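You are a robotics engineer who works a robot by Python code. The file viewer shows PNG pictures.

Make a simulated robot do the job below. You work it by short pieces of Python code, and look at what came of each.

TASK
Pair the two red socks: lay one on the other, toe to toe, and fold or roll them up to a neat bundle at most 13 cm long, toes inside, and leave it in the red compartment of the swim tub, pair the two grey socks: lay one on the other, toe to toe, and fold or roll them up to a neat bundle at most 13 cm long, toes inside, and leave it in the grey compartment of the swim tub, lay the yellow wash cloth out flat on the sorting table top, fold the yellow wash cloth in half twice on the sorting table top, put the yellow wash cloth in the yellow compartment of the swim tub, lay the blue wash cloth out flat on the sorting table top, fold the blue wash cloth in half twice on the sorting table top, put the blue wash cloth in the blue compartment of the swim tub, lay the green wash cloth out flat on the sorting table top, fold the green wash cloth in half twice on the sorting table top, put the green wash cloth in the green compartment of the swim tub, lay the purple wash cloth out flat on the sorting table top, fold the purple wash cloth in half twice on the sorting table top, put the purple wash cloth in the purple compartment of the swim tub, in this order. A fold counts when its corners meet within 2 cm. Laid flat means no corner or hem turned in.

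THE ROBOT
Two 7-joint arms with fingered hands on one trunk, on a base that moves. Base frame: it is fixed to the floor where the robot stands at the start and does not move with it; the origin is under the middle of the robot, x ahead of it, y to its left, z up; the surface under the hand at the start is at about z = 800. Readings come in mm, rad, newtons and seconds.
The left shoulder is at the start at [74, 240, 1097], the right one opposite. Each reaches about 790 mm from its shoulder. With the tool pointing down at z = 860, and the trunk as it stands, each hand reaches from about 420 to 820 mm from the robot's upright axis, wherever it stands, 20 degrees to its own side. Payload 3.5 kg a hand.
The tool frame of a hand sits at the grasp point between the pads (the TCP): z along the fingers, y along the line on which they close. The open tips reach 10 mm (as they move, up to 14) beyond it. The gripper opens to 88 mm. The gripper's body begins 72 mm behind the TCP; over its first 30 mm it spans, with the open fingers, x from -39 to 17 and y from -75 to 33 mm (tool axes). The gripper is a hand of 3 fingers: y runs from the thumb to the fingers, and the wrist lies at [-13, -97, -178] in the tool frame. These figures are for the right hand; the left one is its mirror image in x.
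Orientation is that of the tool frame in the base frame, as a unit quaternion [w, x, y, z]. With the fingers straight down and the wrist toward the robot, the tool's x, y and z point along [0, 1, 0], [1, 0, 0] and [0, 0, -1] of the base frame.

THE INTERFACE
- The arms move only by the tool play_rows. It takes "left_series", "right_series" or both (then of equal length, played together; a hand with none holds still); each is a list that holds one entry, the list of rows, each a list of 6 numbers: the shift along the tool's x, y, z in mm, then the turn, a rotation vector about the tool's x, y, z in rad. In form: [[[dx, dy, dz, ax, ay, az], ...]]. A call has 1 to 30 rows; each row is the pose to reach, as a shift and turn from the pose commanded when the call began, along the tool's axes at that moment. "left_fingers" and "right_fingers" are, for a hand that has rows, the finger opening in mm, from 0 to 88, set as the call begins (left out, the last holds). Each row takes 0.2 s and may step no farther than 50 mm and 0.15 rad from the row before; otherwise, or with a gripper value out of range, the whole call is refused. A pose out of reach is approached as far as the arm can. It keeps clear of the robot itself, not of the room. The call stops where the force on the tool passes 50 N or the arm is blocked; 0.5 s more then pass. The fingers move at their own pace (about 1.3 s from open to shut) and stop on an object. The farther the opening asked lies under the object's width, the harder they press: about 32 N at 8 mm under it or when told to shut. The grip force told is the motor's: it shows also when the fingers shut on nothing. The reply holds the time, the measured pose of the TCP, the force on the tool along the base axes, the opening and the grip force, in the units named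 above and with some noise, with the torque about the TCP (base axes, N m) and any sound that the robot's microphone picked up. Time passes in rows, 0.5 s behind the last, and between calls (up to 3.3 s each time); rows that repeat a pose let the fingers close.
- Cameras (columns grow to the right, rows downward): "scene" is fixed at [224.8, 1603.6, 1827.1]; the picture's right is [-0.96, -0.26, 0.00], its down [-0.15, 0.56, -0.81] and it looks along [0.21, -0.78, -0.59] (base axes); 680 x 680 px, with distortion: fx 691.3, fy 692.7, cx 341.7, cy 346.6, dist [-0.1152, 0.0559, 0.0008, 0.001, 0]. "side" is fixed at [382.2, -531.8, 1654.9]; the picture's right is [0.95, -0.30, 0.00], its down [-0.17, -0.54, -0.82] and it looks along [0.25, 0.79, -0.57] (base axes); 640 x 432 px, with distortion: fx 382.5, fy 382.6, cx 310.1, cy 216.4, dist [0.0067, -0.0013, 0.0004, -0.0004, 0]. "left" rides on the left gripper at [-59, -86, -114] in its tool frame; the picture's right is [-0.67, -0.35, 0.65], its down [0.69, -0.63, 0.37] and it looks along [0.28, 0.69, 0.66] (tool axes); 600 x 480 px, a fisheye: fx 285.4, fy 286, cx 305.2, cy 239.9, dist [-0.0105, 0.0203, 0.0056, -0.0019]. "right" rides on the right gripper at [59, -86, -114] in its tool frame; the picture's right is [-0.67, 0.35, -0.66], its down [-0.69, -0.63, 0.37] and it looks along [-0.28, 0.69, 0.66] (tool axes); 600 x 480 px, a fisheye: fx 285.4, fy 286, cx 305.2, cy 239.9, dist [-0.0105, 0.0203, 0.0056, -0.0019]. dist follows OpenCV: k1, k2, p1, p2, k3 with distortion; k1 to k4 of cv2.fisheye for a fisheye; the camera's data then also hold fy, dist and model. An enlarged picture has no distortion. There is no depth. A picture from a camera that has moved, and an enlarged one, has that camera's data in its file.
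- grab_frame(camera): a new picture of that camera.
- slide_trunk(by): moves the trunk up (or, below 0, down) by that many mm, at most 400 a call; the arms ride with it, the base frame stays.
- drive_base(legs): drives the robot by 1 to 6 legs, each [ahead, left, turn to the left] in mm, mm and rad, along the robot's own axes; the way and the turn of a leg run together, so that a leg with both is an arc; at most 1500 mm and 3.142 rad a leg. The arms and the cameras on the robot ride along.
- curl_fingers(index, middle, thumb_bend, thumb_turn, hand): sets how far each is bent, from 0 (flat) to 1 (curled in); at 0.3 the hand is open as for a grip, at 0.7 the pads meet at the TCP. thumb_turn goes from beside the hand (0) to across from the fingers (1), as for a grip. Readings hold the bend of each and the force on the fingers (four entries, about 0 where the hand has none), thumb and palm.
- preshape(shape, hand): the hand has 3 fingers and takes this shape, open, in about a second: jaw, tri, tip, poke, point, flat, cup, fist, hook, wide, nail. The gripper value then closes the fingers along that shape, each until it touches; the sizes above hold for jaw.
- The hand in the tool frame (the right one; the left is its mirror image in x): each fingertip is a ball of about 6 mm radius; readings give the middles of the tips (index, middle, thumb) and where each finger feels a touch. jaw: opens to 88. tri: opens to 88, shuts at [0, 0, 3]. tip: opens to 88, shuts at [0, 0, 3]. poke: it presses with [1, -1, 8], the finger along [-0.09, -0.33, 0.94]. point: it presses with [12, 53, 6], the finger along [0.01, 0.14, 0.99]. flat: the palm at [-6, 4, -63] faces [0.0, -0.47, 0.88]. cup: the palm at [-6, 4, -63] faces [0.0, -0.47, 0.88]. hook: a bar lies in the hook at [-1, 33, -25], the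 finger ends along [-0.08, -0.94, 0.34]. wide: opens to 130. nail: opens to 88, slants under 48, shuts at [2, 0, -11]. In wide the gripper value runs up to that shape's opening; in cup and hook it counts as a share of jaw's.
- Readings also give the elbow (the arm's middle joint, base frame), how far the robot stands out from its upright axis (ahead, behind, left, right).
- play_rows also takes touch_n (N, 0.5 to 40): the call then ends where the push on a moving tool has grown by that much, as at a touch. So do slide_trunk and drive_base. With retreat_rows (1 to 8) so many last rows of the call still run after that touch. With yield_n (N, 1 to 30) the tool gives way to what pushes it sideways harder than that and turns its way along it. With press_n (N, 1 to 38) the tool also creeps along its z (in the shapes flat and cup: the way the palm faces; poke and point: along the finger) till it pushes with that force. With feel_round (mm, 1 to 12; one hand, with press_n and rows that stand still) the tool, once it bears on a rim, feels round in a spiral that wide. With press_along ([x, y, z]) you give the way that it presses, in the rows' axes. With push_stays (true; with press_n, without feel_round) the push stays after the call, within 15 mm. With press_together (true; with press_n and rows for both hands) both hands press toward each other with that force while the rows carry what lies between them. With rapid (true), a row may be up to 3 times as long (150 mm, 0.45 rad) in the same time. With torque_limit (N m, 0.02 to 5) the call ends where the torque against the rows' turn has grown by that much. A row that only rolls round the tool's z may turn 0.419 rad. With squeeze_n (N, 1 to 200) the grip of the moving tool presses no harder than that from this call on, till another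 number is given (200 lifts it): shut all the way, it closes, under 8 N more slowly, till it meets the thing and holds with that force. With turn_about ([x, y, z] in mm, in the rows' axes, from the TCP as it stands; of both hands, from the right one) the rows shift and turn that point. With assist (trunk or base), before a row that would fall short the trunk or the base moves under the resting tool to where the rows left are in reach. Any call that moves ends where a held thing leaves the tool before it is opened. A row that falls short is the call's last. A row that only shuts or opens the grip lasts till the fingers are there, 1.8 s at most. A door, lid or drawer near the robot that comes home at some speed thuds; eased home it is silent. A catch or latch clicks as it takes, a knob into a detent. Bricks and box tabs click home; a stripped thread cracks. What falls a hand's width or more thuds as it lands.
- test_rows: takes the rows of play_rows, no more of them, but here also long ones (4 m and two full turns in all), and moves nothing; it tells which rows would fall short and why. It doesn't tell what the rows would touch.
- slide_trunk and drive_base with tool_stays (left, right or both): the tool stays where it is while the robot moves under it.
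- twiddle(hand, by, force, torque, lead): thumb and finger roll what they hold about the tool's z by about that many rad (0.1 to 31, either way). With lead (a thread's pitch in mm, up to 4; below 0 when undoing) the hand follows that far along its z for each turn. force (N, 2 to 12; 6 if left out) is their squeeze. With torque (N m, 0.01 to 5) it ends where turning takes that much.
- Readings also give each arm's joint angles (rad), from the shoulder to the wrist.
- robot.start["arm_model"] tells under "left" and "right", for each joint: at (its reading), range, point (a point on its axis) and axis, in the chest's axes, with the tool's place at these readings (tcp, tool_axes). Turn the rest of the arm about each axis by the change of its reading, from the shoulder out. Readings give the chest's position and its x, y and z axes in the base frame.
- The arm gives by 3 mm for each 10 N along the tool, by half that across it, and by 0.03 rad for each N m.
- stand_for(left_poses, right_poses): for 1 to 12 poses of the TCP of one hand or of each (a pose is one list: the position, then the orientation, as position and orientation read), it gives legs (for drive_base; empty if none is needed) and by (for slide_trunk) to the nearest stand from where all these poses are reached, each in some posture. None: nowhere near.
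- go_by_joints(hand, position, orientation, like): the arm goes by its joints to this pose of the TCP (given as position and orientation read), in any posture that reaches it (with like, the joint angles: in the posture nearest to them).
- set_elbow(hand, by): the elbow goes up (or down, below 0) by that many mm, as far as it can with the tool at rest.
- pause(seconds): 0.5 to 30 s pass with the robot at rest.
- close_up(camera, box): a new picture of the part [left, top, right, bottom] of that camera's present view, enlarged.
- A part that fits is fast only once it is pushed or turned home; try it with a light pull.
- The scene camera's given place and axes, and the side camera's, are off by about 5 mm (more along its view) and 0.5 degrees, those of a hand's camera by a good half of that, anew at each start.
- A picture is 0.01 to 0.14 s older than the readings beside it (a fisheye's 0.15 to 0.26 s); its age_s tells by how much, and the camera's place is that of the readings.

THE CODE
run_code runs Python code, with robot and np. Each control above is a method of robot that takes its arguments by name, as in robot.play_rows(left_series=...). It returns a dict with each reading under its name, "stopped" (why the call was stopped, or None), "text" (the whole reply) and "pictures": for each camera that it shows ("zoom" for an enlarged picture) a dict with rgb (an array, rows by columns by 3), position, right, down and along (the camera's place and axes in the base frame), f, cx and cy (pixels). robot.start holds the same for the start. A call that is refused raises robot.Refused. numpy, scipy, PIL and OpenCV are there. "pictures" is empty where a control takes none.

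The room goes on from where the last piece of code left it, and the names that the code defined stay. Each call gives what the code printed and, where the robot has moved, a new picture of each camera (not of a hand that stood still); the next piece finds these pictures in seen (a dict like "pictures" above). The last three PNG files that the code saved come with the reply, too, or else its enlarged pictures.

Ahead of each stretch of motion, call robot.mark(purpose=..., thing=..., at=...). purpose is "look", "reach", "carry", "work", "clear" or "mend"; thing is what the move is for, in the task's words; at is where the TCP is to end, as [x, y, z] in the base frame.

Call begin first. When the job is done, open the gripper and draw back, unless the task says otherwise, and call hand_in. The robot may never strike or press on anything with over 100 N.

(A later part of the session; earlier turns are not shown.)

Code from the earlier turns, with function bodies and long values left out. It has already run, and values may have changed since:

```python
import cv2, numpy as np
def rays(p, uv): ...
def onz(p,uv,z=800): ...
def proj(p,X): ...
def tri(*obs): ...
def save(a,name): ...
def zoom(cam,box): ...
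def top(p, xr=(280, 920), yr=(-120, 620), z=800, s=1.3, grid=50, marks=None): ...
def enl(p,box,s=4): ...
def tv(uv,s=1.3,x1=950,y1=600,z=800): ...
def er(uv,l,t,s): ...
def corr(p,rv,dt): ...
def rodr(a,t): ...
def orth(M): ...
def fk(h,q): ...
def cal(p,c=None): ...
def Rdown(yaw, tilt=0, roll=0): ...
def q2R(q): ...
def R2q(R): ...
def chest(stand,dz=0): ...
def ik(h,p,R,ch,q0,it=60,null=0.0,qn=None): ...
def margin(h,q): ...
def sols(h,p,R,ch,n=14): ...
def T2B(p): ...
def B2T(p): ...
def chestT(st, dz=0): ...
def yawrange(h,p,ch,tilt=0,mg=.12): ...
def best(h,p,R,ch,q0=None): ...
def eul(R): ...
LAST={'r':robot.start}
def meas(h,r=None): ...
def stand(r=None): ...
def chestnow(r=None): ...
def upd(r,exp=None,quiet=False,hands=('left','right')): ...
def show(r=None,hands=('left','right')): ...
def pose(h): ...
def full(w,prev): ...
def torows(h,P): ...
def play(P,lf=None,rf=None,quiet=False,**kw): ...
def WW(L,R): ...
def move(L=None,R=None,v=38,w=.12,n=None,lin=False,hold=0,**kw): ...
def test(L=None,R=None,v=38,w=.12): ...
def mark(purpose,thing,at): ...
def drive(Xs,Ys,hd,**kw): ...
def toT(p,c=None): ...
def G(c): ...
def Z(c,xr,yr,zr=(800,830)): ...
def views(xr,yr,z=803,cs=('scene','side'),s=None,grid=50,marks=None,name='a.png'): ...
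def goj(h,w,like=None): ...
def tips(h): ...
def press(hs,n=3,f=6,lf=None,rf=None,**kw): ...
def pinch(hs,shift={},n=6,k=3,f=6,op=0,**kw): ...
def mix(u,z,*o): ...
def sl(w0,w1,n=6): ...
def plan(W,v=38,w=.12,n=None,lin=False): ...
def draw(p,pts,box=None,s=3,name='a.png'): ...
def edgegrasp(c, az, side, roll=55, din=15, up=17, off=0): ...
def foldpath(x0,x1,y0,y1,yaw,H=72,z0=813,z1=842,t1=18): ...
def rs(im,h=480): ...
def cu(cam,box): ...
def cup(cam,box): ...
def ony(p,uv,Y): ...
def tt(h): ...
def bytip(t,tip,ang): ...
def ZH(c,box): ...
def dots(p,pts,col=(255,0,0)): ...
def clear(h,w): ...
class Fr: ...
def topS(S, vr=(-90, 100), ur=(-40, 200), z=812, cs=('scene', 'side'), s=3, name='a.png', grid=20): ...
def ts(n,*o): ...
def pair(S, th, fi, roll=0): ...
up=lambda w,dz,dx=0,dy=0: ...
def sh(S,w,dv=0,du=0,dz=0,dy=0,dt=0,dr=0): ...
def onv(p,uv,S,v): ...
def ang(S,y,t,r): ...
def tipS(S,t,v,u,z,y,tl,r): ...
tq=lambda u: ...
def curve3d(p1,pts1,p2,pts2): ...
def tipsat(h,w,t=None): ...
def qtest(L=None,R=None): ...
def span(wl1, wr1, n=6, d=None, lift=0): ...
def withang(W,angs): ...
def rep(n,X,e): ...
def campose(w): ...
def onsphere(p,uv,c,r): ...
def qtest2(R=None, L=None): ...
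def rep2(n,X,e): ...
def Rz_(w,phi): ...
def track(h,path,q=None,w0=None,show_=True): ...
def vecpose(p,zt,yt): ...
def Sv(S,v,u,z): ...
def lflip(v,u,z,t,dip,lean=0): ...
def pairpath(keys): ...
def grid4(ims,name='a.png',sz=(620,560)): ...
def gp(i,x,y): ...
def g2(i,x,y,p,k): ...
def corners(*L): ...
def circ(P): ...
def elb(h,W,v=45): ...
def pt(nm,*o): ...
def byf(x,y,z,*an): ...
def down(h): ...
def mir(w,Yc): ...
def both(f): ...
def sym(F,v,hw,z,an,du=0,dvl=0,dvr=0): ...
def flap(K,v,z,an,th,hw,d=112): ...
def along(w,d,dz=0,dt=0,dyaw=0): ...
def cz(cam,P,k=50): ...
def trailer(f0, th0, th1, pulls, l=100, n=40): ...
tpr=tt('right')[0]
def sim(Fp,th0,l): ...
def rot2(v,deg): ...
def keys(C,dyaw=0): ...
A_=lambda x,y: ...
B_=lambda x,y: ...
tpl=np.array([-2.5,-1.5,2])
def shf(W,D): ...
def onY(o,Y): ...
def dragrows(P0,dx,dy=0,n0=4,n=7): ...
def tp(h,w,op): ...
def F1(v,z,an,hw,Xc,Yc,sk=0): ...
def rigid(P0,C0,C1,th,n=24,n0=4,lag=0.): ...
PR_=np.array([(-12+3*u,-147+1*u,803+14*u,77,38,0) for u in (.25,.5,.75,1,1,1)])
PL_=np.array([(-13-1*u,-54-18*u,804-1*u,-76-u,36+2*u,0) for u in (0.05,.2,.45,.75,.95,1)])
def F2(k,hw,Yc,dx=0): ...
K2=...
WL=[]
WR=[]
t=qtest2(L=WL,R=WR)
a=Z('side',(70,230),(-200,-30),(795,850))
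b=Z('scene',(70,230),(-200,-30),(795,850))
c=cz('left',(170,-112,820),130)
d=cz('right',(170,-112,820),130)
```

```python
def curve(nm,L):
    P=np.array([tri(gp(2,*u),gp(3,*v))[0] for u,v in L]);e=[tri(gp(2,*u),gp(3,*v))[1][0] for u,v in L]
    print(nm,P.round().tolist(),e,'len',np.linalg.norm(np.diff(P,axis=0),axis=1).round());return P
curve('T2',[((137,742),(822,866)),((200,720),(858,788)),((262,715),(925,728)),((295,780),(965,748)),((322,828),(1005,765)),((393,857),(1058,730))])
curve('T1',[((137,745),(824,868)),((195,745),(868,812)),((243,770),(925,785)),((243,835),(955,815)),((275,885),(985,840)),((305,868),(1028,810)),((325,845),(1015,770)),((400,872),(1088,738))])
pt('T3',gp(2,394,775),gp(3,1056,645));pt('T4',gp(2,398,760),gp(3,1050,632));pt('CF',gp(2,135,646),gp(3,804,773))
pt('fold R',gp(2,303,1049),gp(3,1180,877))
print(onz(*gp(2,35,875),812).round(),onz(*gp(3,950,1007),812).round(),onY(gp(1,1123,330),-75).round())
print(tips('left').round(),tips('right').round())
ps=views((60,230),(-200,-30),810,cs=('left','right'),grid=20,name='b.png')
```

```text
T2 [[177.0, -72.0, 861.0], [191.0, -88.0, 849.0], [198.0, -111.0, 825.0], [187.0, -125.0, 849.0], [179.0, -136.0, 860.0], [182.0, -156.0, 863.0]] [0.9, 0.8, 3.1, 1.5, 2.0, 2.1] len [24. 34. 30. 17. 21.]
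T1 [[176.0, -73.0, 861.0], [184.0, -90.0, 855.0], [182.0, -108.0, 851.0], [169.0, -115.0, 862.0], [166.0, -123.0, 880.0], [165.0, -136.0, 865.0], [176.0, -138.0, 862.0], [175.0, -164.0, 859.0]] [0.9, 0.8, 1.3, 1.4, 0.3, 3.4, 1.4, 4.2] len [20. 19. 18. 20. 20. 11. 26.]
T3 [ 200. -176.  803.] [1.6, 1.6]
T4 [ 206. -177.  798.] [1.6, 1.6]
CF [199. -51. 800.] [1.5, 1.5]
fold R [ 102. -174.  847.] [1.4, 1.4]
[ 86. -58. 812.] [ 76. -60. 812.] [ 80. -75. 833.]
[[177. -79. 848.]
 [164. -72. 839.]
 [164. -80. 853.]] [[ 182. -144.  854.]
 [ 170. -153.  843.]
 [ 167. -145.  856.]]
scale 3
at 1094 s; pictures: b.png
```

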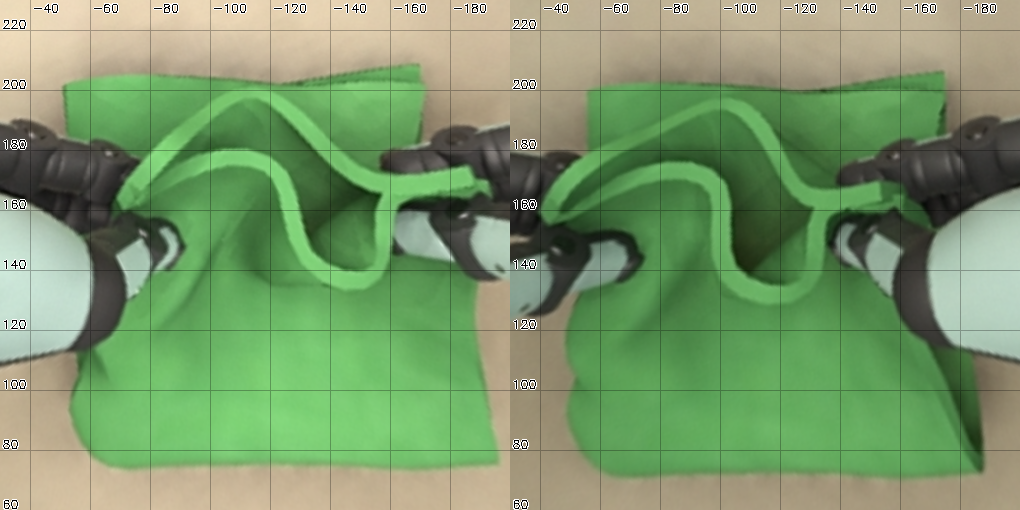

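```python
WL=[(182,-70,843,66,-42,-6),(188,-67,836,67,-42,-1)]
WR=[(186,-153,844,-66,-42,6),(191,-155,837,-67,-42,1)]
mark('work','green wash cloth',WR[-1])
r=move(L=WL,R=WR,v=7)
a=Z('side',(70,230),(-200,-30),(795,850));b=Z('scene',(70,230),(-200,-30),(795,850));c=cz('left',(170,-112,820),130);d=cz('right',(170,-112,820),130)
grid4([a,b,c,d])
ps=views((60,230),(-200,-30),810,cs=('left','right'),grid=20,name='b.png')
```

```text
t 1094.9 stopped: None
  L [189.7 -69.1 835.9] [ 67.1 -42.   -1.4] F [-0.4 -1.3  0.7] open 0.0 grip 31.7 q [ 1.1  0.4 -0.6  1.3  1.7 -2.3  2.8]
  R [ 191.7 -154.8  835.1] [-66.7 -42.1   1.1] F [-0.3  2.1  0.2] open 0.0 grip 32.4 q [ 1.2  0.4 -0.6  1.2  1.7 -2.2  2.8]
  > left joints allow a turn about the tool's z of: [2.967, -0.698] | right joints allow a turn about the tool's z of: [0.698, -2.793]
k 0.969 (435, 640, 3)
k 0.824 (680, 680, 3)
k 0.933 (600, 600, 3)
k 0.933 (600, 600, 3)
scale 3
at 1095 s; pictures: scene, right, left, side, a.png, b.png
```

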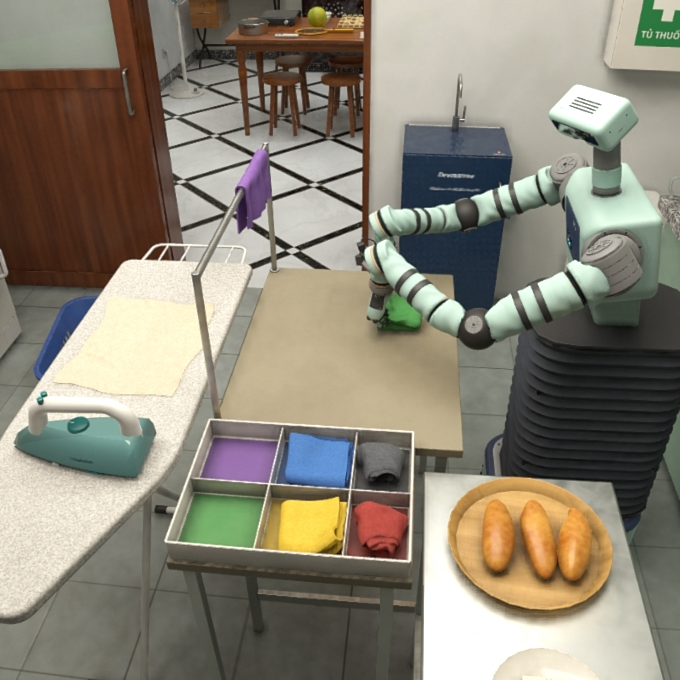

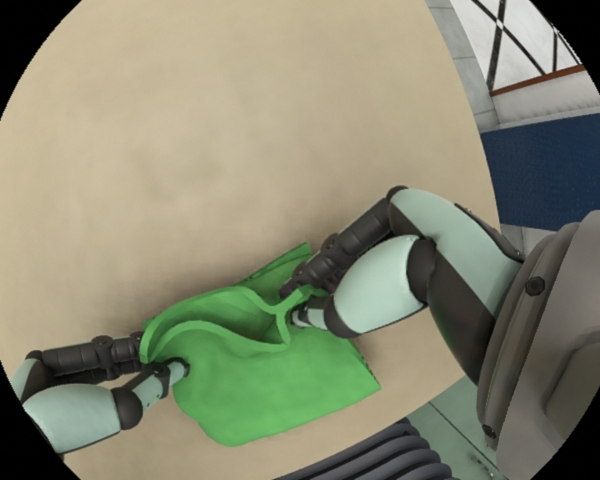

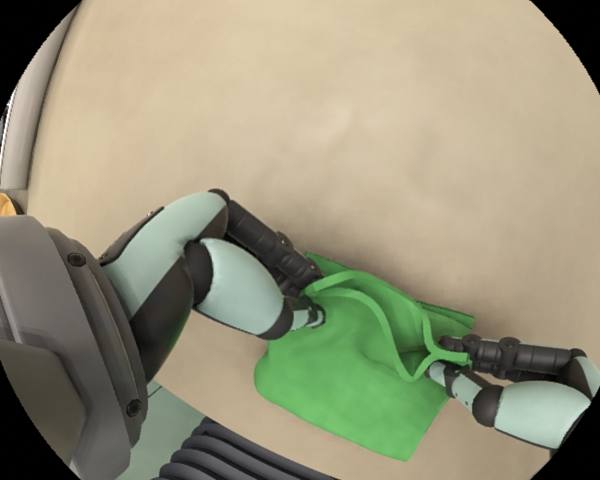

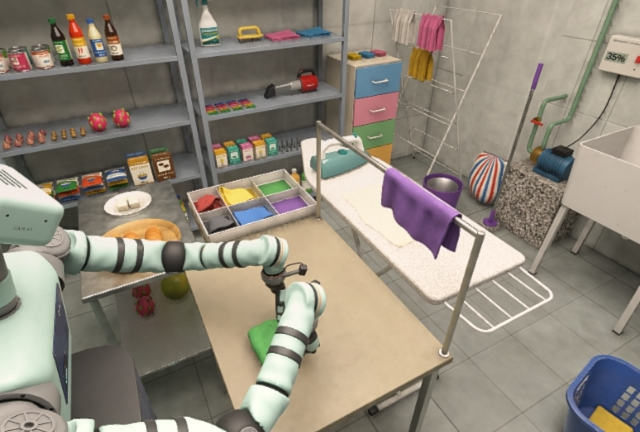

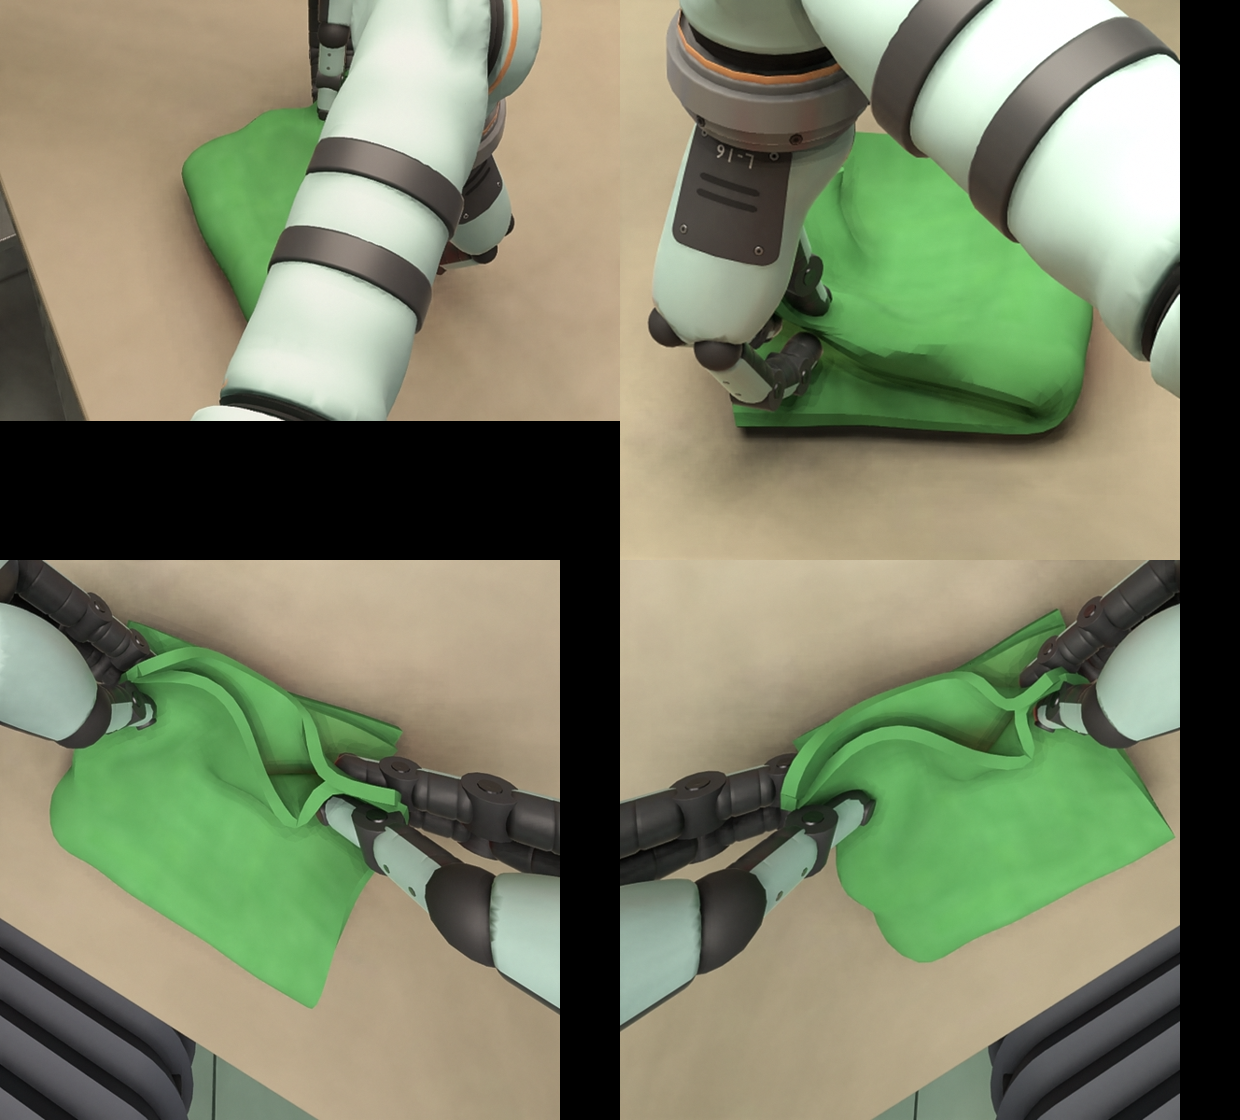

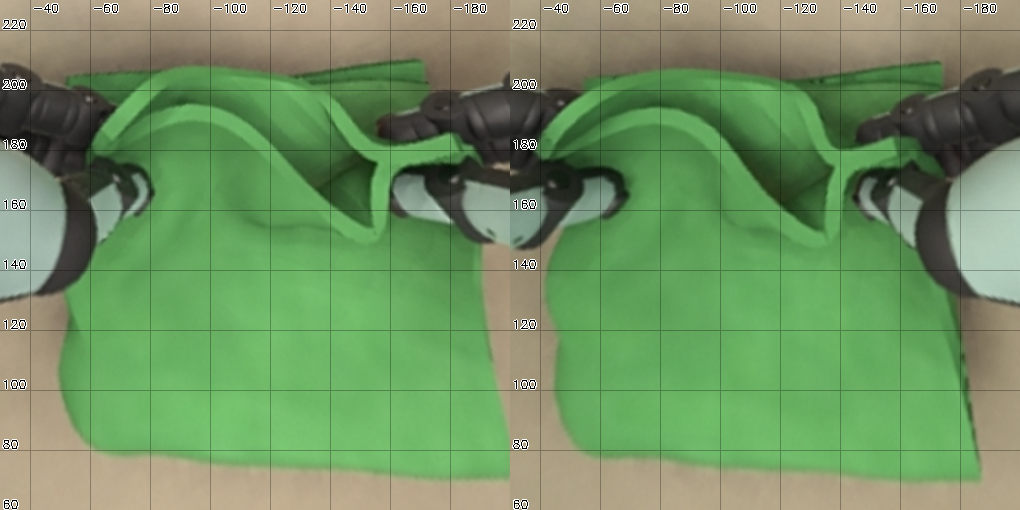

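```python
pt('fold R',gp(2,315,1006),gp(3,1173,838))
pt('T2',gp(2,398,797),gp(3,1060,672));pt('T1',gp(2,406,812),gp(3,1085,682));pt('Cc',gp(2,130,676),gp(3,788,805))
pt('T3',gp(2,397,745),gp(3,1063,625));pt('T4',gp(2,401,729),gp(3,1059,611));pt('CF',gp(2,129,622),gp(3,795,745))
pt('T1 ridge',gp(2,296,824),gp(3,1028,760))
print(onY(gp(1,1090,330),-75).round(),onY(gp(1,1082,390),-60).round(), onz(*gp(0,183,175),820).round(), onz(*gp(0,215,265),820).round(),onz(*gp(0,245,315),820).round())
print(tips('left').round(),tips('right').round())
```

```text
fold R [ 107. -178.  844.] [0.9, 0.9]
T2 [ 198. -160.  848.] [0.7, 0.7]
T1 [ 191. -167.  845.] [2.7, 2.7]
Cc [197. -67. 851.] [0.2, 0.2]
T3 [ 202. -174.  809.] [1.1, 1.1]
T4 [ 207. -176.  802.] [1.2, 1.2]
CF [201. -52. 805.] [1.0, 1.0]
T1 ridge [ 174. -137.  850.] [0.8, 0.8]
[ 90. -75. 832.] [ 92. -60. 819.] [ 93. -65. 820.] [  88. -130.  820.] [  91. -166.  820.]
[[193. -73. 833.]
 [180. -65. 827.]
 [181. -73. 840.]] [[ 195. -149.  837.]
 [ 182. -159.  827.]
 [ 180. -151.  840.]]
at 1095 s; pictures: none, as the robot has not moved
```

```python
mark('clear','green wash cloth',(215,-225,870))
r=move(R=[(195,-157,836,-67,-42,0)],n=3,lin=True,rf=22,quiet=True)
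WR=[(202,-176,836,-67,-42,0),(210,-204,839,-67,-42,0),(205,-228,868,-55,-34,0)]
print(qtest2(R=WR))
r=move(R=WR,v=20)
a=Z('side',(70,230),(-200,-30),(795,850));b=Z('scene',(70,230),(-200,-30),(795,850));c=cz('left',(170,-112,820),130);d=cz('right',(190,-140,820),110)
grid4([a,b,c,d])
ps=views((60,230),(-200,-30),815,cs=('left','right'),grid=20,name='b.png')
```

```text
every row is in reach
t 1097.7 stopped: None
  R [ 205.4 -226.1  867.8] [-55.1 -33.8   0.2] F [0.1 0.2 0.1] open 23.1 grip 0.0 q [ 1.2  0.5 -0.7  1.3  1.8 -2.4  2.6]
  > right joints allow a turn about the tool's z of: [0.698, -2.618]
k 0.969 (435, 640, 3)
k 0.824 (680, 680, 3)
k 0.933 (600, 600, 3)
k 0.933 (600, 600, 3)
scale 3
at 1098 s; pictures: scene, right, side, a.png, b.png
```

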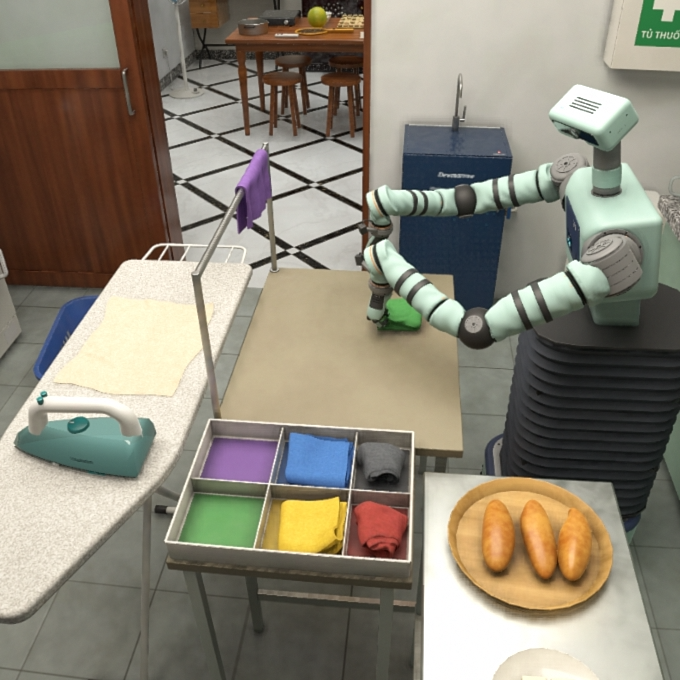

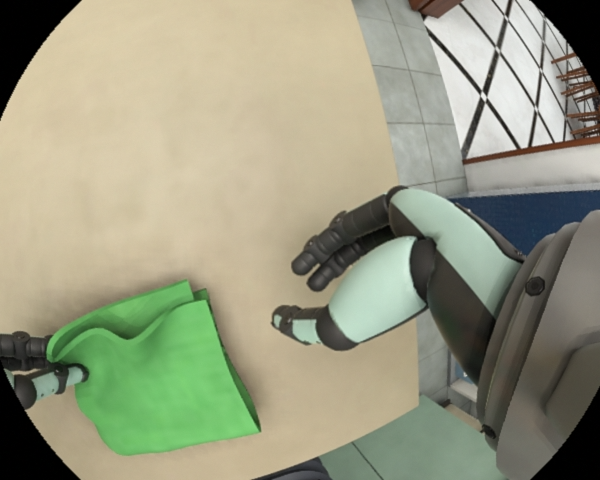

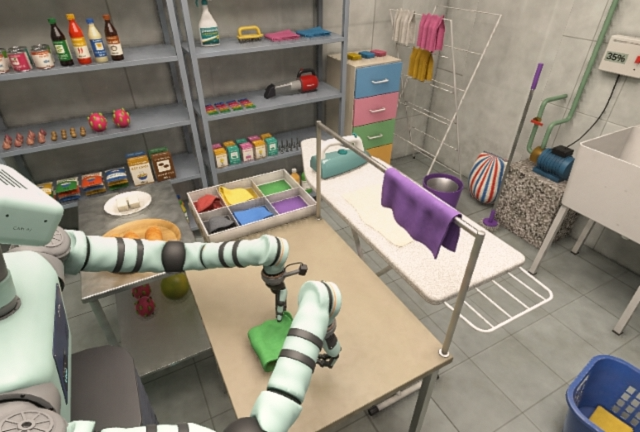

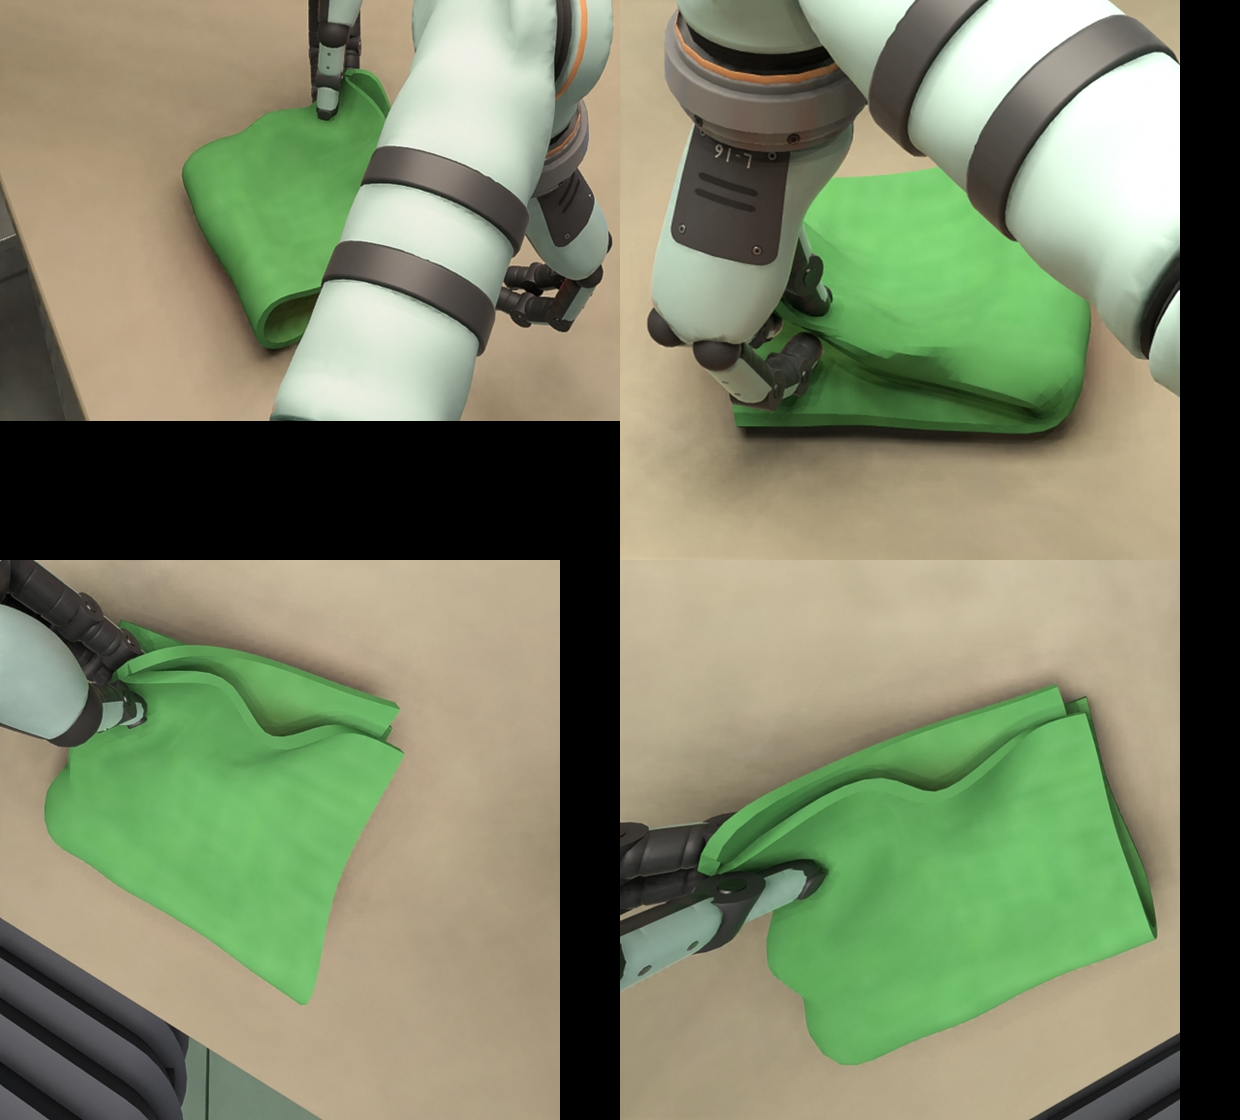

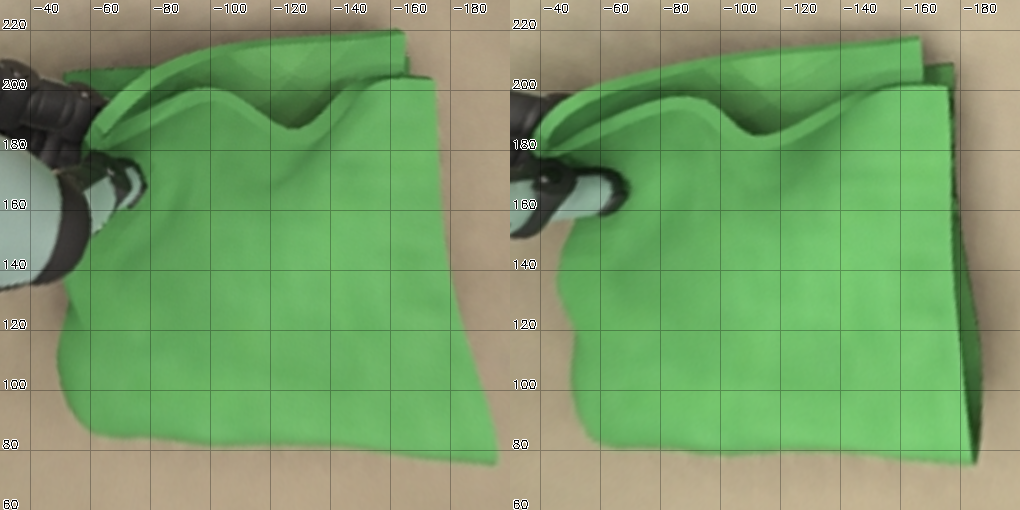

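```python
P0=corners((gp(2,403,753),gp(3,1087,714)),(gp(2,399,708),gp(3,1057,687)))
mark('work','green wash cloth',(187,-75,834))
r=move(L=[(187,-75,834,67,-42,-1)],n=4)
a=Z('side',(70,230),(-200,-30),(795,850));b=Z('scene',(70,230),(-200,-30),(795,850));c=cz('left',(170,-112,820),130);d=cz('right',(190,-140,820),110)
grid4([a,b,c,d])
ps=views((60,230),(-200,-30),815,cs=('left','right'),grid=20,name='b.png')
```

```text
T1 [ 200.6 -176.8  811.8] [1.5, 1.5]
T2 [ 217.  -166.6  812.5] [1.4, 1.4]
{'12': (19, 19)}
t 1098.8 stopped: None
  L [186.6 -73.3 832.5] [ 67.  -42.1  -1. ] F [ 0.2 -0.2  0.9] open 0.0 grip 32.2 q [ 1.1  0.3 -0.6  1.3  1.7 -2.3  2.8]
  > left joints allow a turn about the tool's z of: [2.967, -0.175]
k 0.969 (435, 640, 3)
k 0.824 (680, 680, 3)
k 0.933 (600, 600, 3)
k 0.933 (600, 600, 3)
scale 3
at 1099 s; pictures: scene, left, side, a.png, b.png
```

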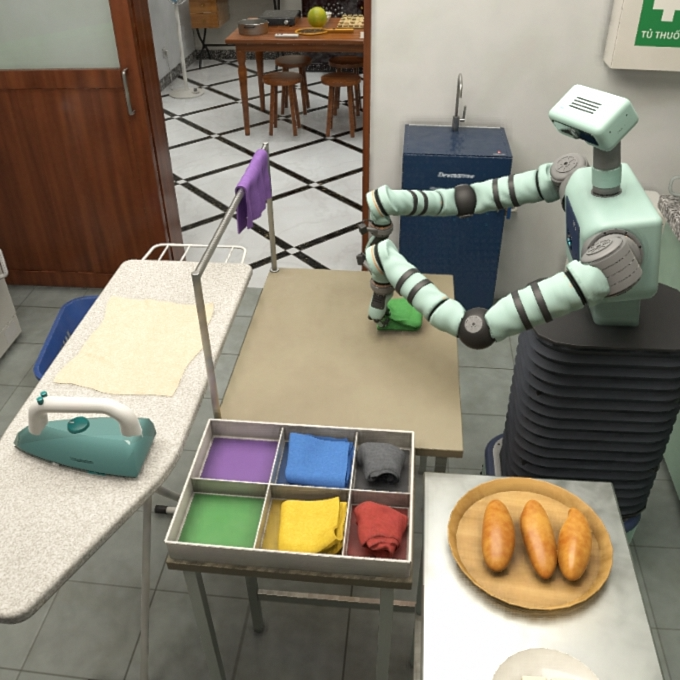

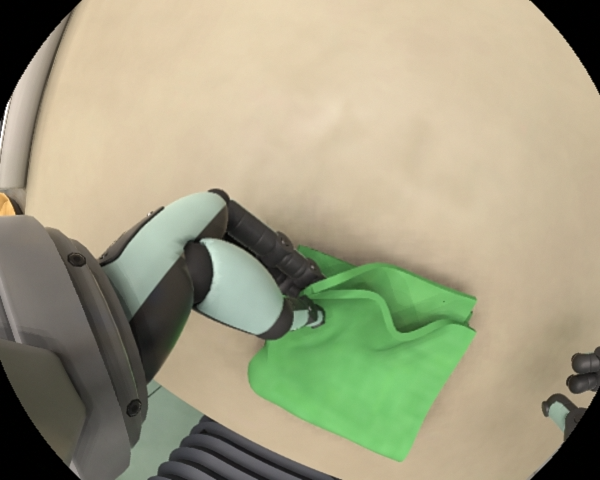

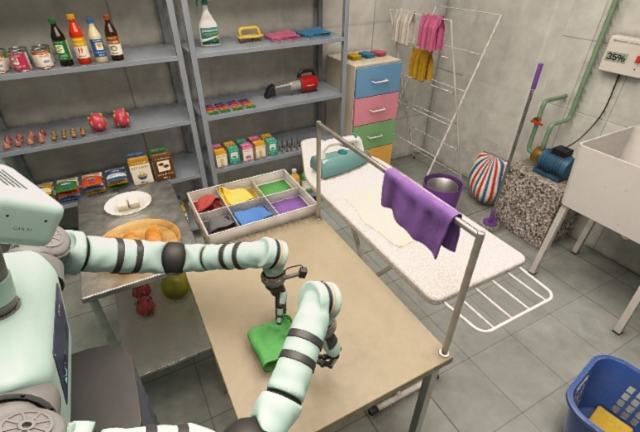

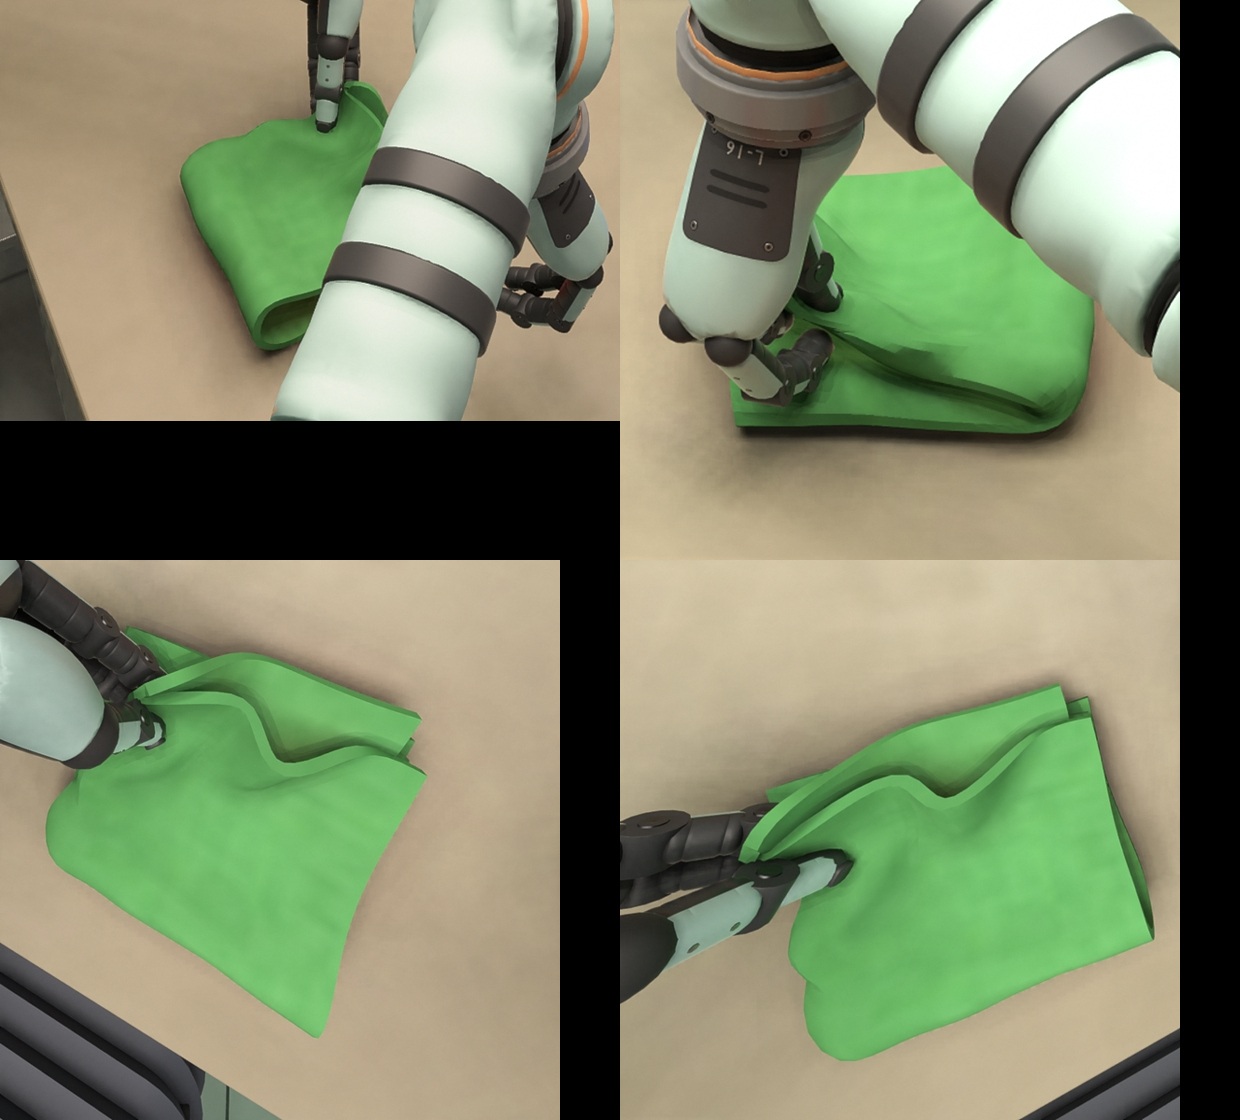

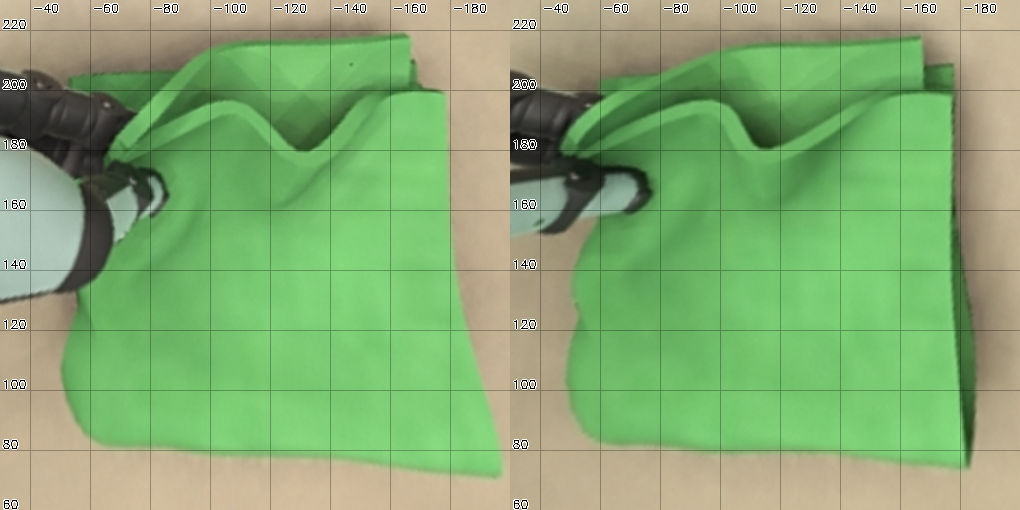

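```python
mark('clear','green wash cloth',(205,5,870))
r=move(L=[(192,-66,835,67,-42,0)],n=3,lin=True,quiet=True)
r=move(L=[(194,-64,836,67,-42,0)],n=3,lin=True,lf=24,quiet=True)
WL=[(200,-46,837,67,-42,0),(207,-20,841,67,-42,0),(200,5,870,55,-34,0)]
print(qtest2(L=WL))
r=move(L=WL,v=20)
a=Z('side',(70,230),(-200,-30),(795,850));b=Z('scene',(70,230),(-200,-30),(795,850));c=cz('left',(190,-100,815),110);d=cz('right',(190,-140,820),110)
grid4([a,b,c,d])
ps=views((60,230),(-200,-30),815,cs=('left','right'),grid=20,name='b.png')
```

```text
every row is in reach
t 1103.6 stopped: None
  L [199.4   4.1 869.8] [ 55.  -33.9  -0.1] F [-0.  -0.1 -0.3] open 24.5 grip 0.1 q [ 1.2  0.5 -0.6  1.3  1.8 -2.5  2.6]
  > left joints allow a turn about the tool's z of: [2.618, -0.873]
k 0.969 (435, 640, 3)
k 0.824 (680, 680, 3)
k 0.933 (600, 600, 3)
k 0.933 (600, 600, 3)
scale 3
at 1104 s; pictures: scene, left, side, a.png, b.png
```

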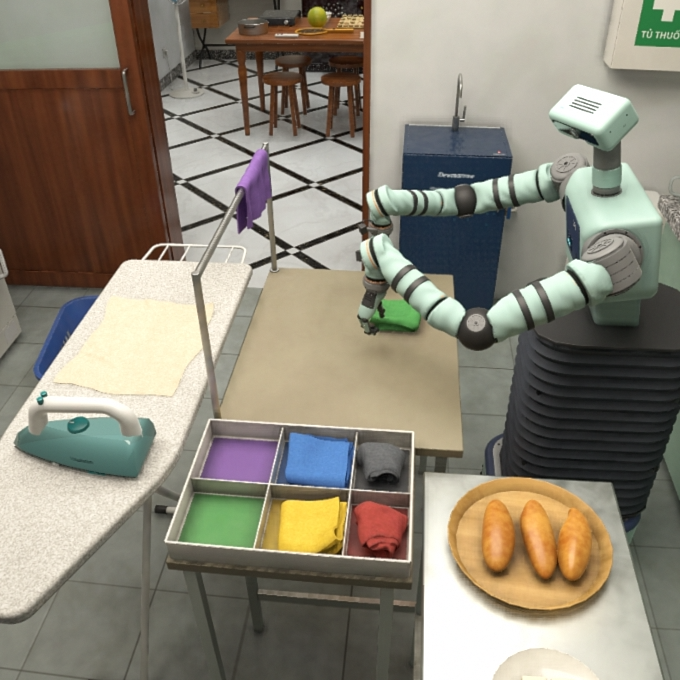

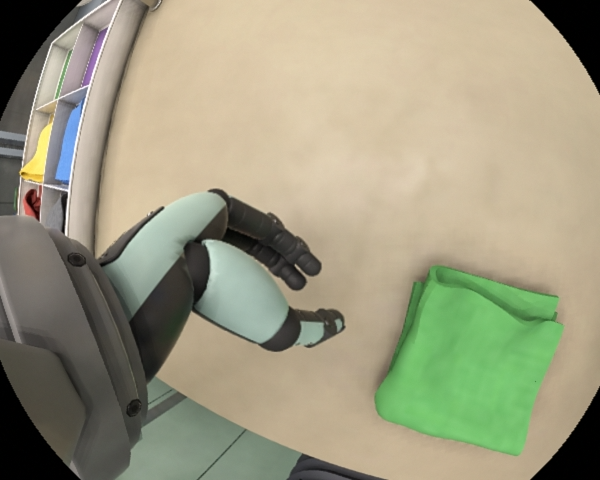

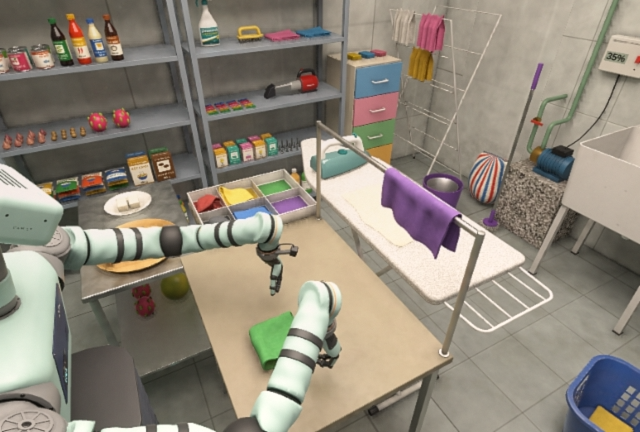

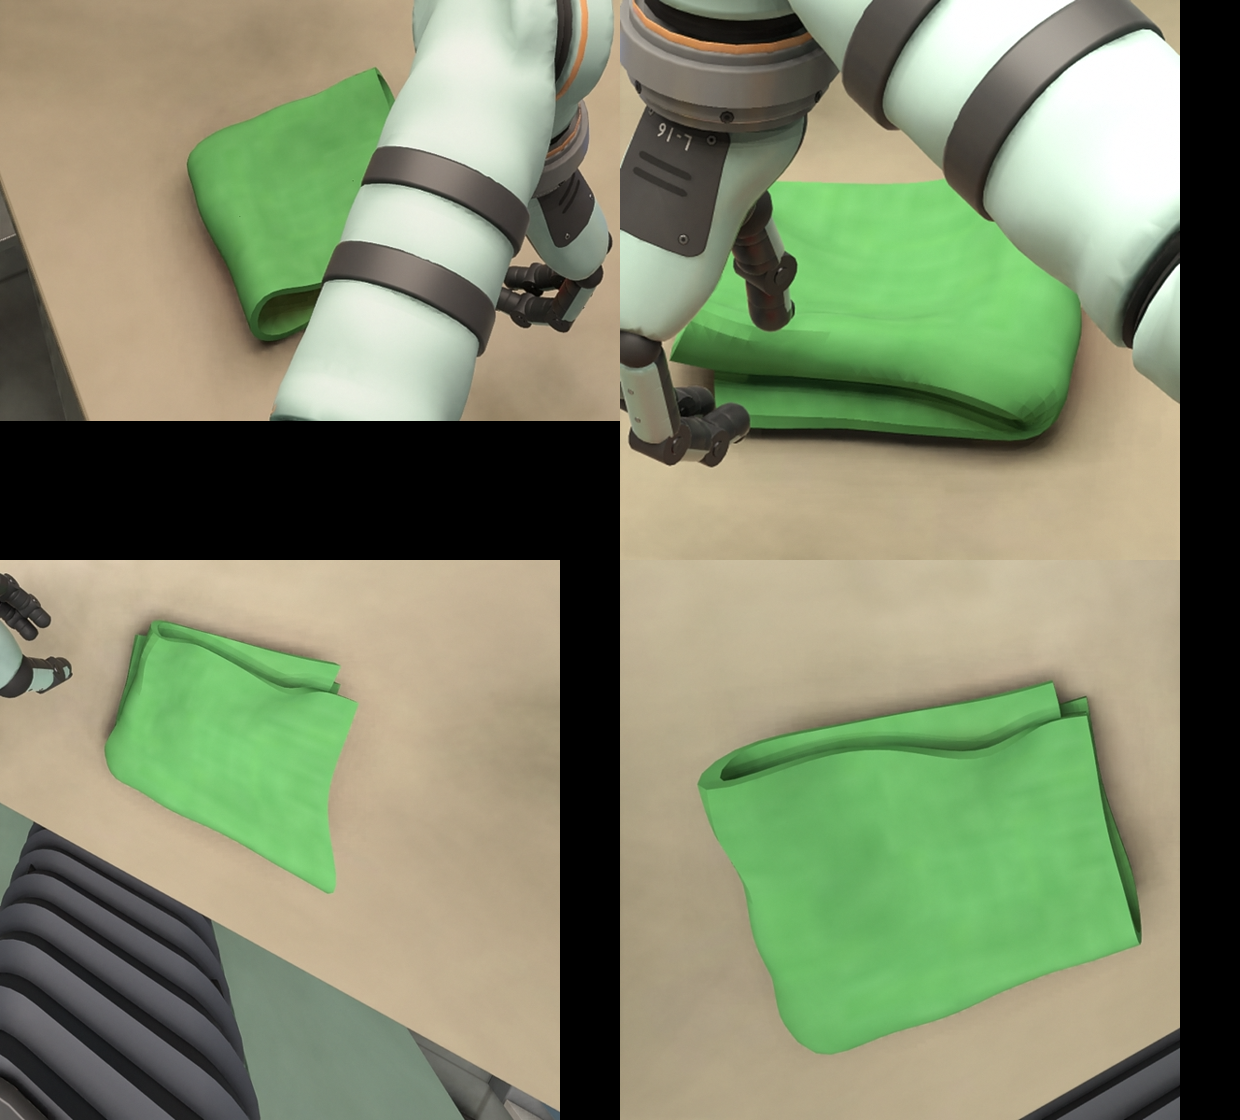

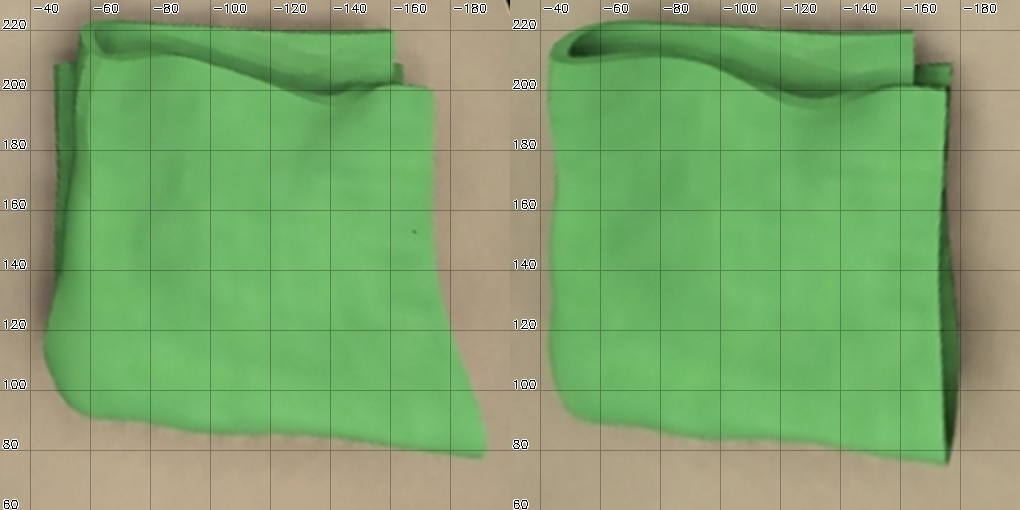

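```python
P0=corners((gp(2,358,703),gp(3,1087,716)),(gp(2,339,665),gp(3,1052,683)))
pt('T4',gp(2,339,683),gp(3,1087,697))
print(tpl,tpr)
AR=(80,25,0);AL=(-55,22,0)
pinR=bytip(tpr,(147,-166,836),AR);pushL=bytip(tpl,(233,-152,808),AL)
WR=[(180,-215,880,0,-8,0),up(pinR,22,3,-10),pinR]
WL=[(215,-40,885,10,-10,0),up(pushL,50,-3,22),up(pushL,22,0,3),pushL]
WR2=[WR[0],(160,-195,872,50,12,0)]+WR[1:]
print(qtest2(L=WL,R=WR2))
print(clear('left',pushL));print(clear('right',pinR))
q=track('left',WL);q=track('right',WR2)
```

```text
T1 [ 198.9 -175.7  813.6] [0.5, 0.5]
T2 [ 218.2 -163.9  811.3] [0.6, 0.6]
{'12': (23, 23)}
T4 [ 204. -177.  796.] [0.8, 0.8]
[-2.5 -1.5  2. ] [1.6 0.9 2.4]
every row is in reach
('body low', array([212. , -49.7, 849.1]), 'wrist', array([156.2, -15.3, 939.1]), 'cam', array([116.9, -84.6, 883.9]))
('body low', array([ 169.6, -271.8,  871.4]), 'wrist', array([ 132.7, -331. ,  958.1]), 'cam', array([  68.3, -282. ,  904.8]))
[ 1.5  0.7 -1.2  1.5  1.5 -1.7  1.9] 0.0 elb [   1.  207. 1088.] z [-0.2 -0.  -1. ] y [ 1.   0.2 -0.2] wr [ 149.  -38. 1077.]
[ 1.1  0.6 -1.   1.5  1.3 -0.7  0.2] 0.0 elb [-34. 225. 994.] z [ 0.2 -0.3 -0.9] y [ 0.5 -0.8  0.4] wr [153.   7. 989.]
[ 1.1  0.5 -0.9  1.4  1.3 -0.7  0.1] 0.0 elb [-39. 198. 967.] z [ 0.2 -0.3 -0.9] y [ 0.5 -0.8  0.4] wr [156. -12. 961.]
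[ 1.1  0.5 -0.9  1.3  1.3 -0.6  0. ] 0.0 elb [-43. 191. 958.] z [ 0.2 -0.3 -0.9] y [ 0.5 -0.8  0.4] wr [156. -15. 939.]
[ 1.4  0.8 -1.2  1.7  1.4 -1.6  1.7] 0.0 elb [ -22. -483. 1080.] z [-0.1  0.  -1. ] y [ 1.   0.  -0.1] wr [ 109. -228. 1070.]
[ 1.   0.9 -0.9  1.9  1.3 -0.9  0.5] 0.0 elb [ -80. -539. 1014.] z [ 0.1  0.2 -1. ] y [0.6 0.8 0.2] wr [  85. -304. 1026.]
[ 0.8  0.7 -0.5  1.6  2.  -1.2 -0.5] 0.0 elb [-103. -494.  930.] z [ 0.1  0.4 -0.9] y [0.2 0.9 0.4] wr [ 136. -341.  980.]
[ 0.8  0.6 -0.5  1.6  1.9 -1.2 -0.6] 0.0 elb [-111. -476.  910.] z [ 0.1  0.4 -0.9] y [0.2 0.9 0.4] wr [ 133. -331.  958.]
at 1104 s; pictures: scene, side
```

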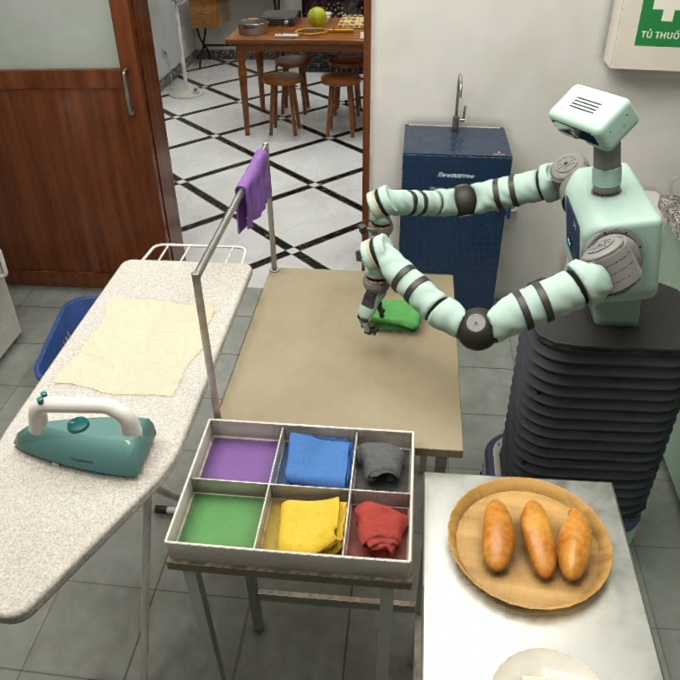

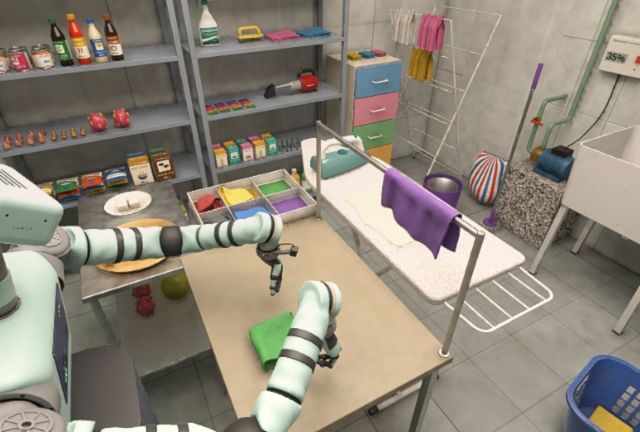

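```python
mark('mend','green wash cloth',pinR)
r=robot.preshape(shape='poke',hand='left');r=robot.preshape(shape='poke',hand='right');LAST['r']=r
print(tt('left'),tt('right'))
tpl=tt('left')[0].copy();tpr=tt('right')[0].copy()
AR=(80,20,0);AL=(-75,8,0)
pinR=bytip(tpr,(147,-166,840),AR);pushL=bytip(tpl,(234,-152,809),AL)
for h,w in(('left',pushL),('right',pinR)): print((tt(h)@Rdown(*w[3:]).T+w[:3]).round())
WR=[(180,-215,880,0,-8,0),(160,-195,872,50,10,0),up(pinR,18,3,-8),pinR]
WL=[(215,-40,885,0,-10,0),up(pushL,50,-3,22),up(pushL,22,0,3),pushL]
t=qtest2(L=WL,R=WR);print(t);assert 'every row' in t
r=move(L=WL,R=WR,w=.135)
print(tips('left').round(),tips('right').round())
a=Z('side',(90,250),(-200,-80),(795,850));b=Z('scene',(90,250),(-200,-80),(795,850));c=cz('left',(190,-150,815),110);d=cz('right',(170,-160,820),110)
grid4([a,b,c,d])
```

```text
[[ -2.2  -0.2   2.7]
 [  7.8  -3.  -39.8]
 [ -4.6  -2.9 -35. ]] [[  2.3   3.7   3.4]
 [ -8.5  -1.9 -34.3]
 [ 11.3   1.7 -31.9]]
[[ 234. -152.  809.]
 [ 241. -141.  851.]
 [ 230. -145.  846.]]
[[ 147. -166.  840.]
 [ 154. -186.  874.]
 [ 136. -178.  872.]]
every row is in reach
t 1113.5 stopped: None
  L [ 234.3 -151.5  810. ] [-75.    7.8   0.2] F [ 0.5 -0.7 -0.2] open 0.1 grip 0.1 q [ 1.2  0.3 -0.6  1.   1.6 -1.3 -0.4]
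  R [ 148.9 -173.5  841.4] [79.9 19.9 -0. ] F [ 1.1 -0.4  0.8] open 0.0 grip 0.0 q [ 0.8  0.6 -0.5  1.6  1.9 -1.3 -0.4]
  > left joints allow a turn about the tool's z of: [0.349, -2.443] | right joints allow a turn about the tool's z of: [2.443, -3.665]
[[ 232. -152.  807.]
 [ 240. -141.  849.]
 [ 228. -145.  844.]] [[ 146. -172.  839.]
 [ 154. -191.  878.]
 [ 141. -186.  872.]]
k 0.969 (435, 640, 3)
k 0.824 (680, 680, 3)
k 0.933 (600, 600, 3)
k 0.933 (600, 600, 3)
at 1113 s; pictures: scene, right, left, side, a.png
```

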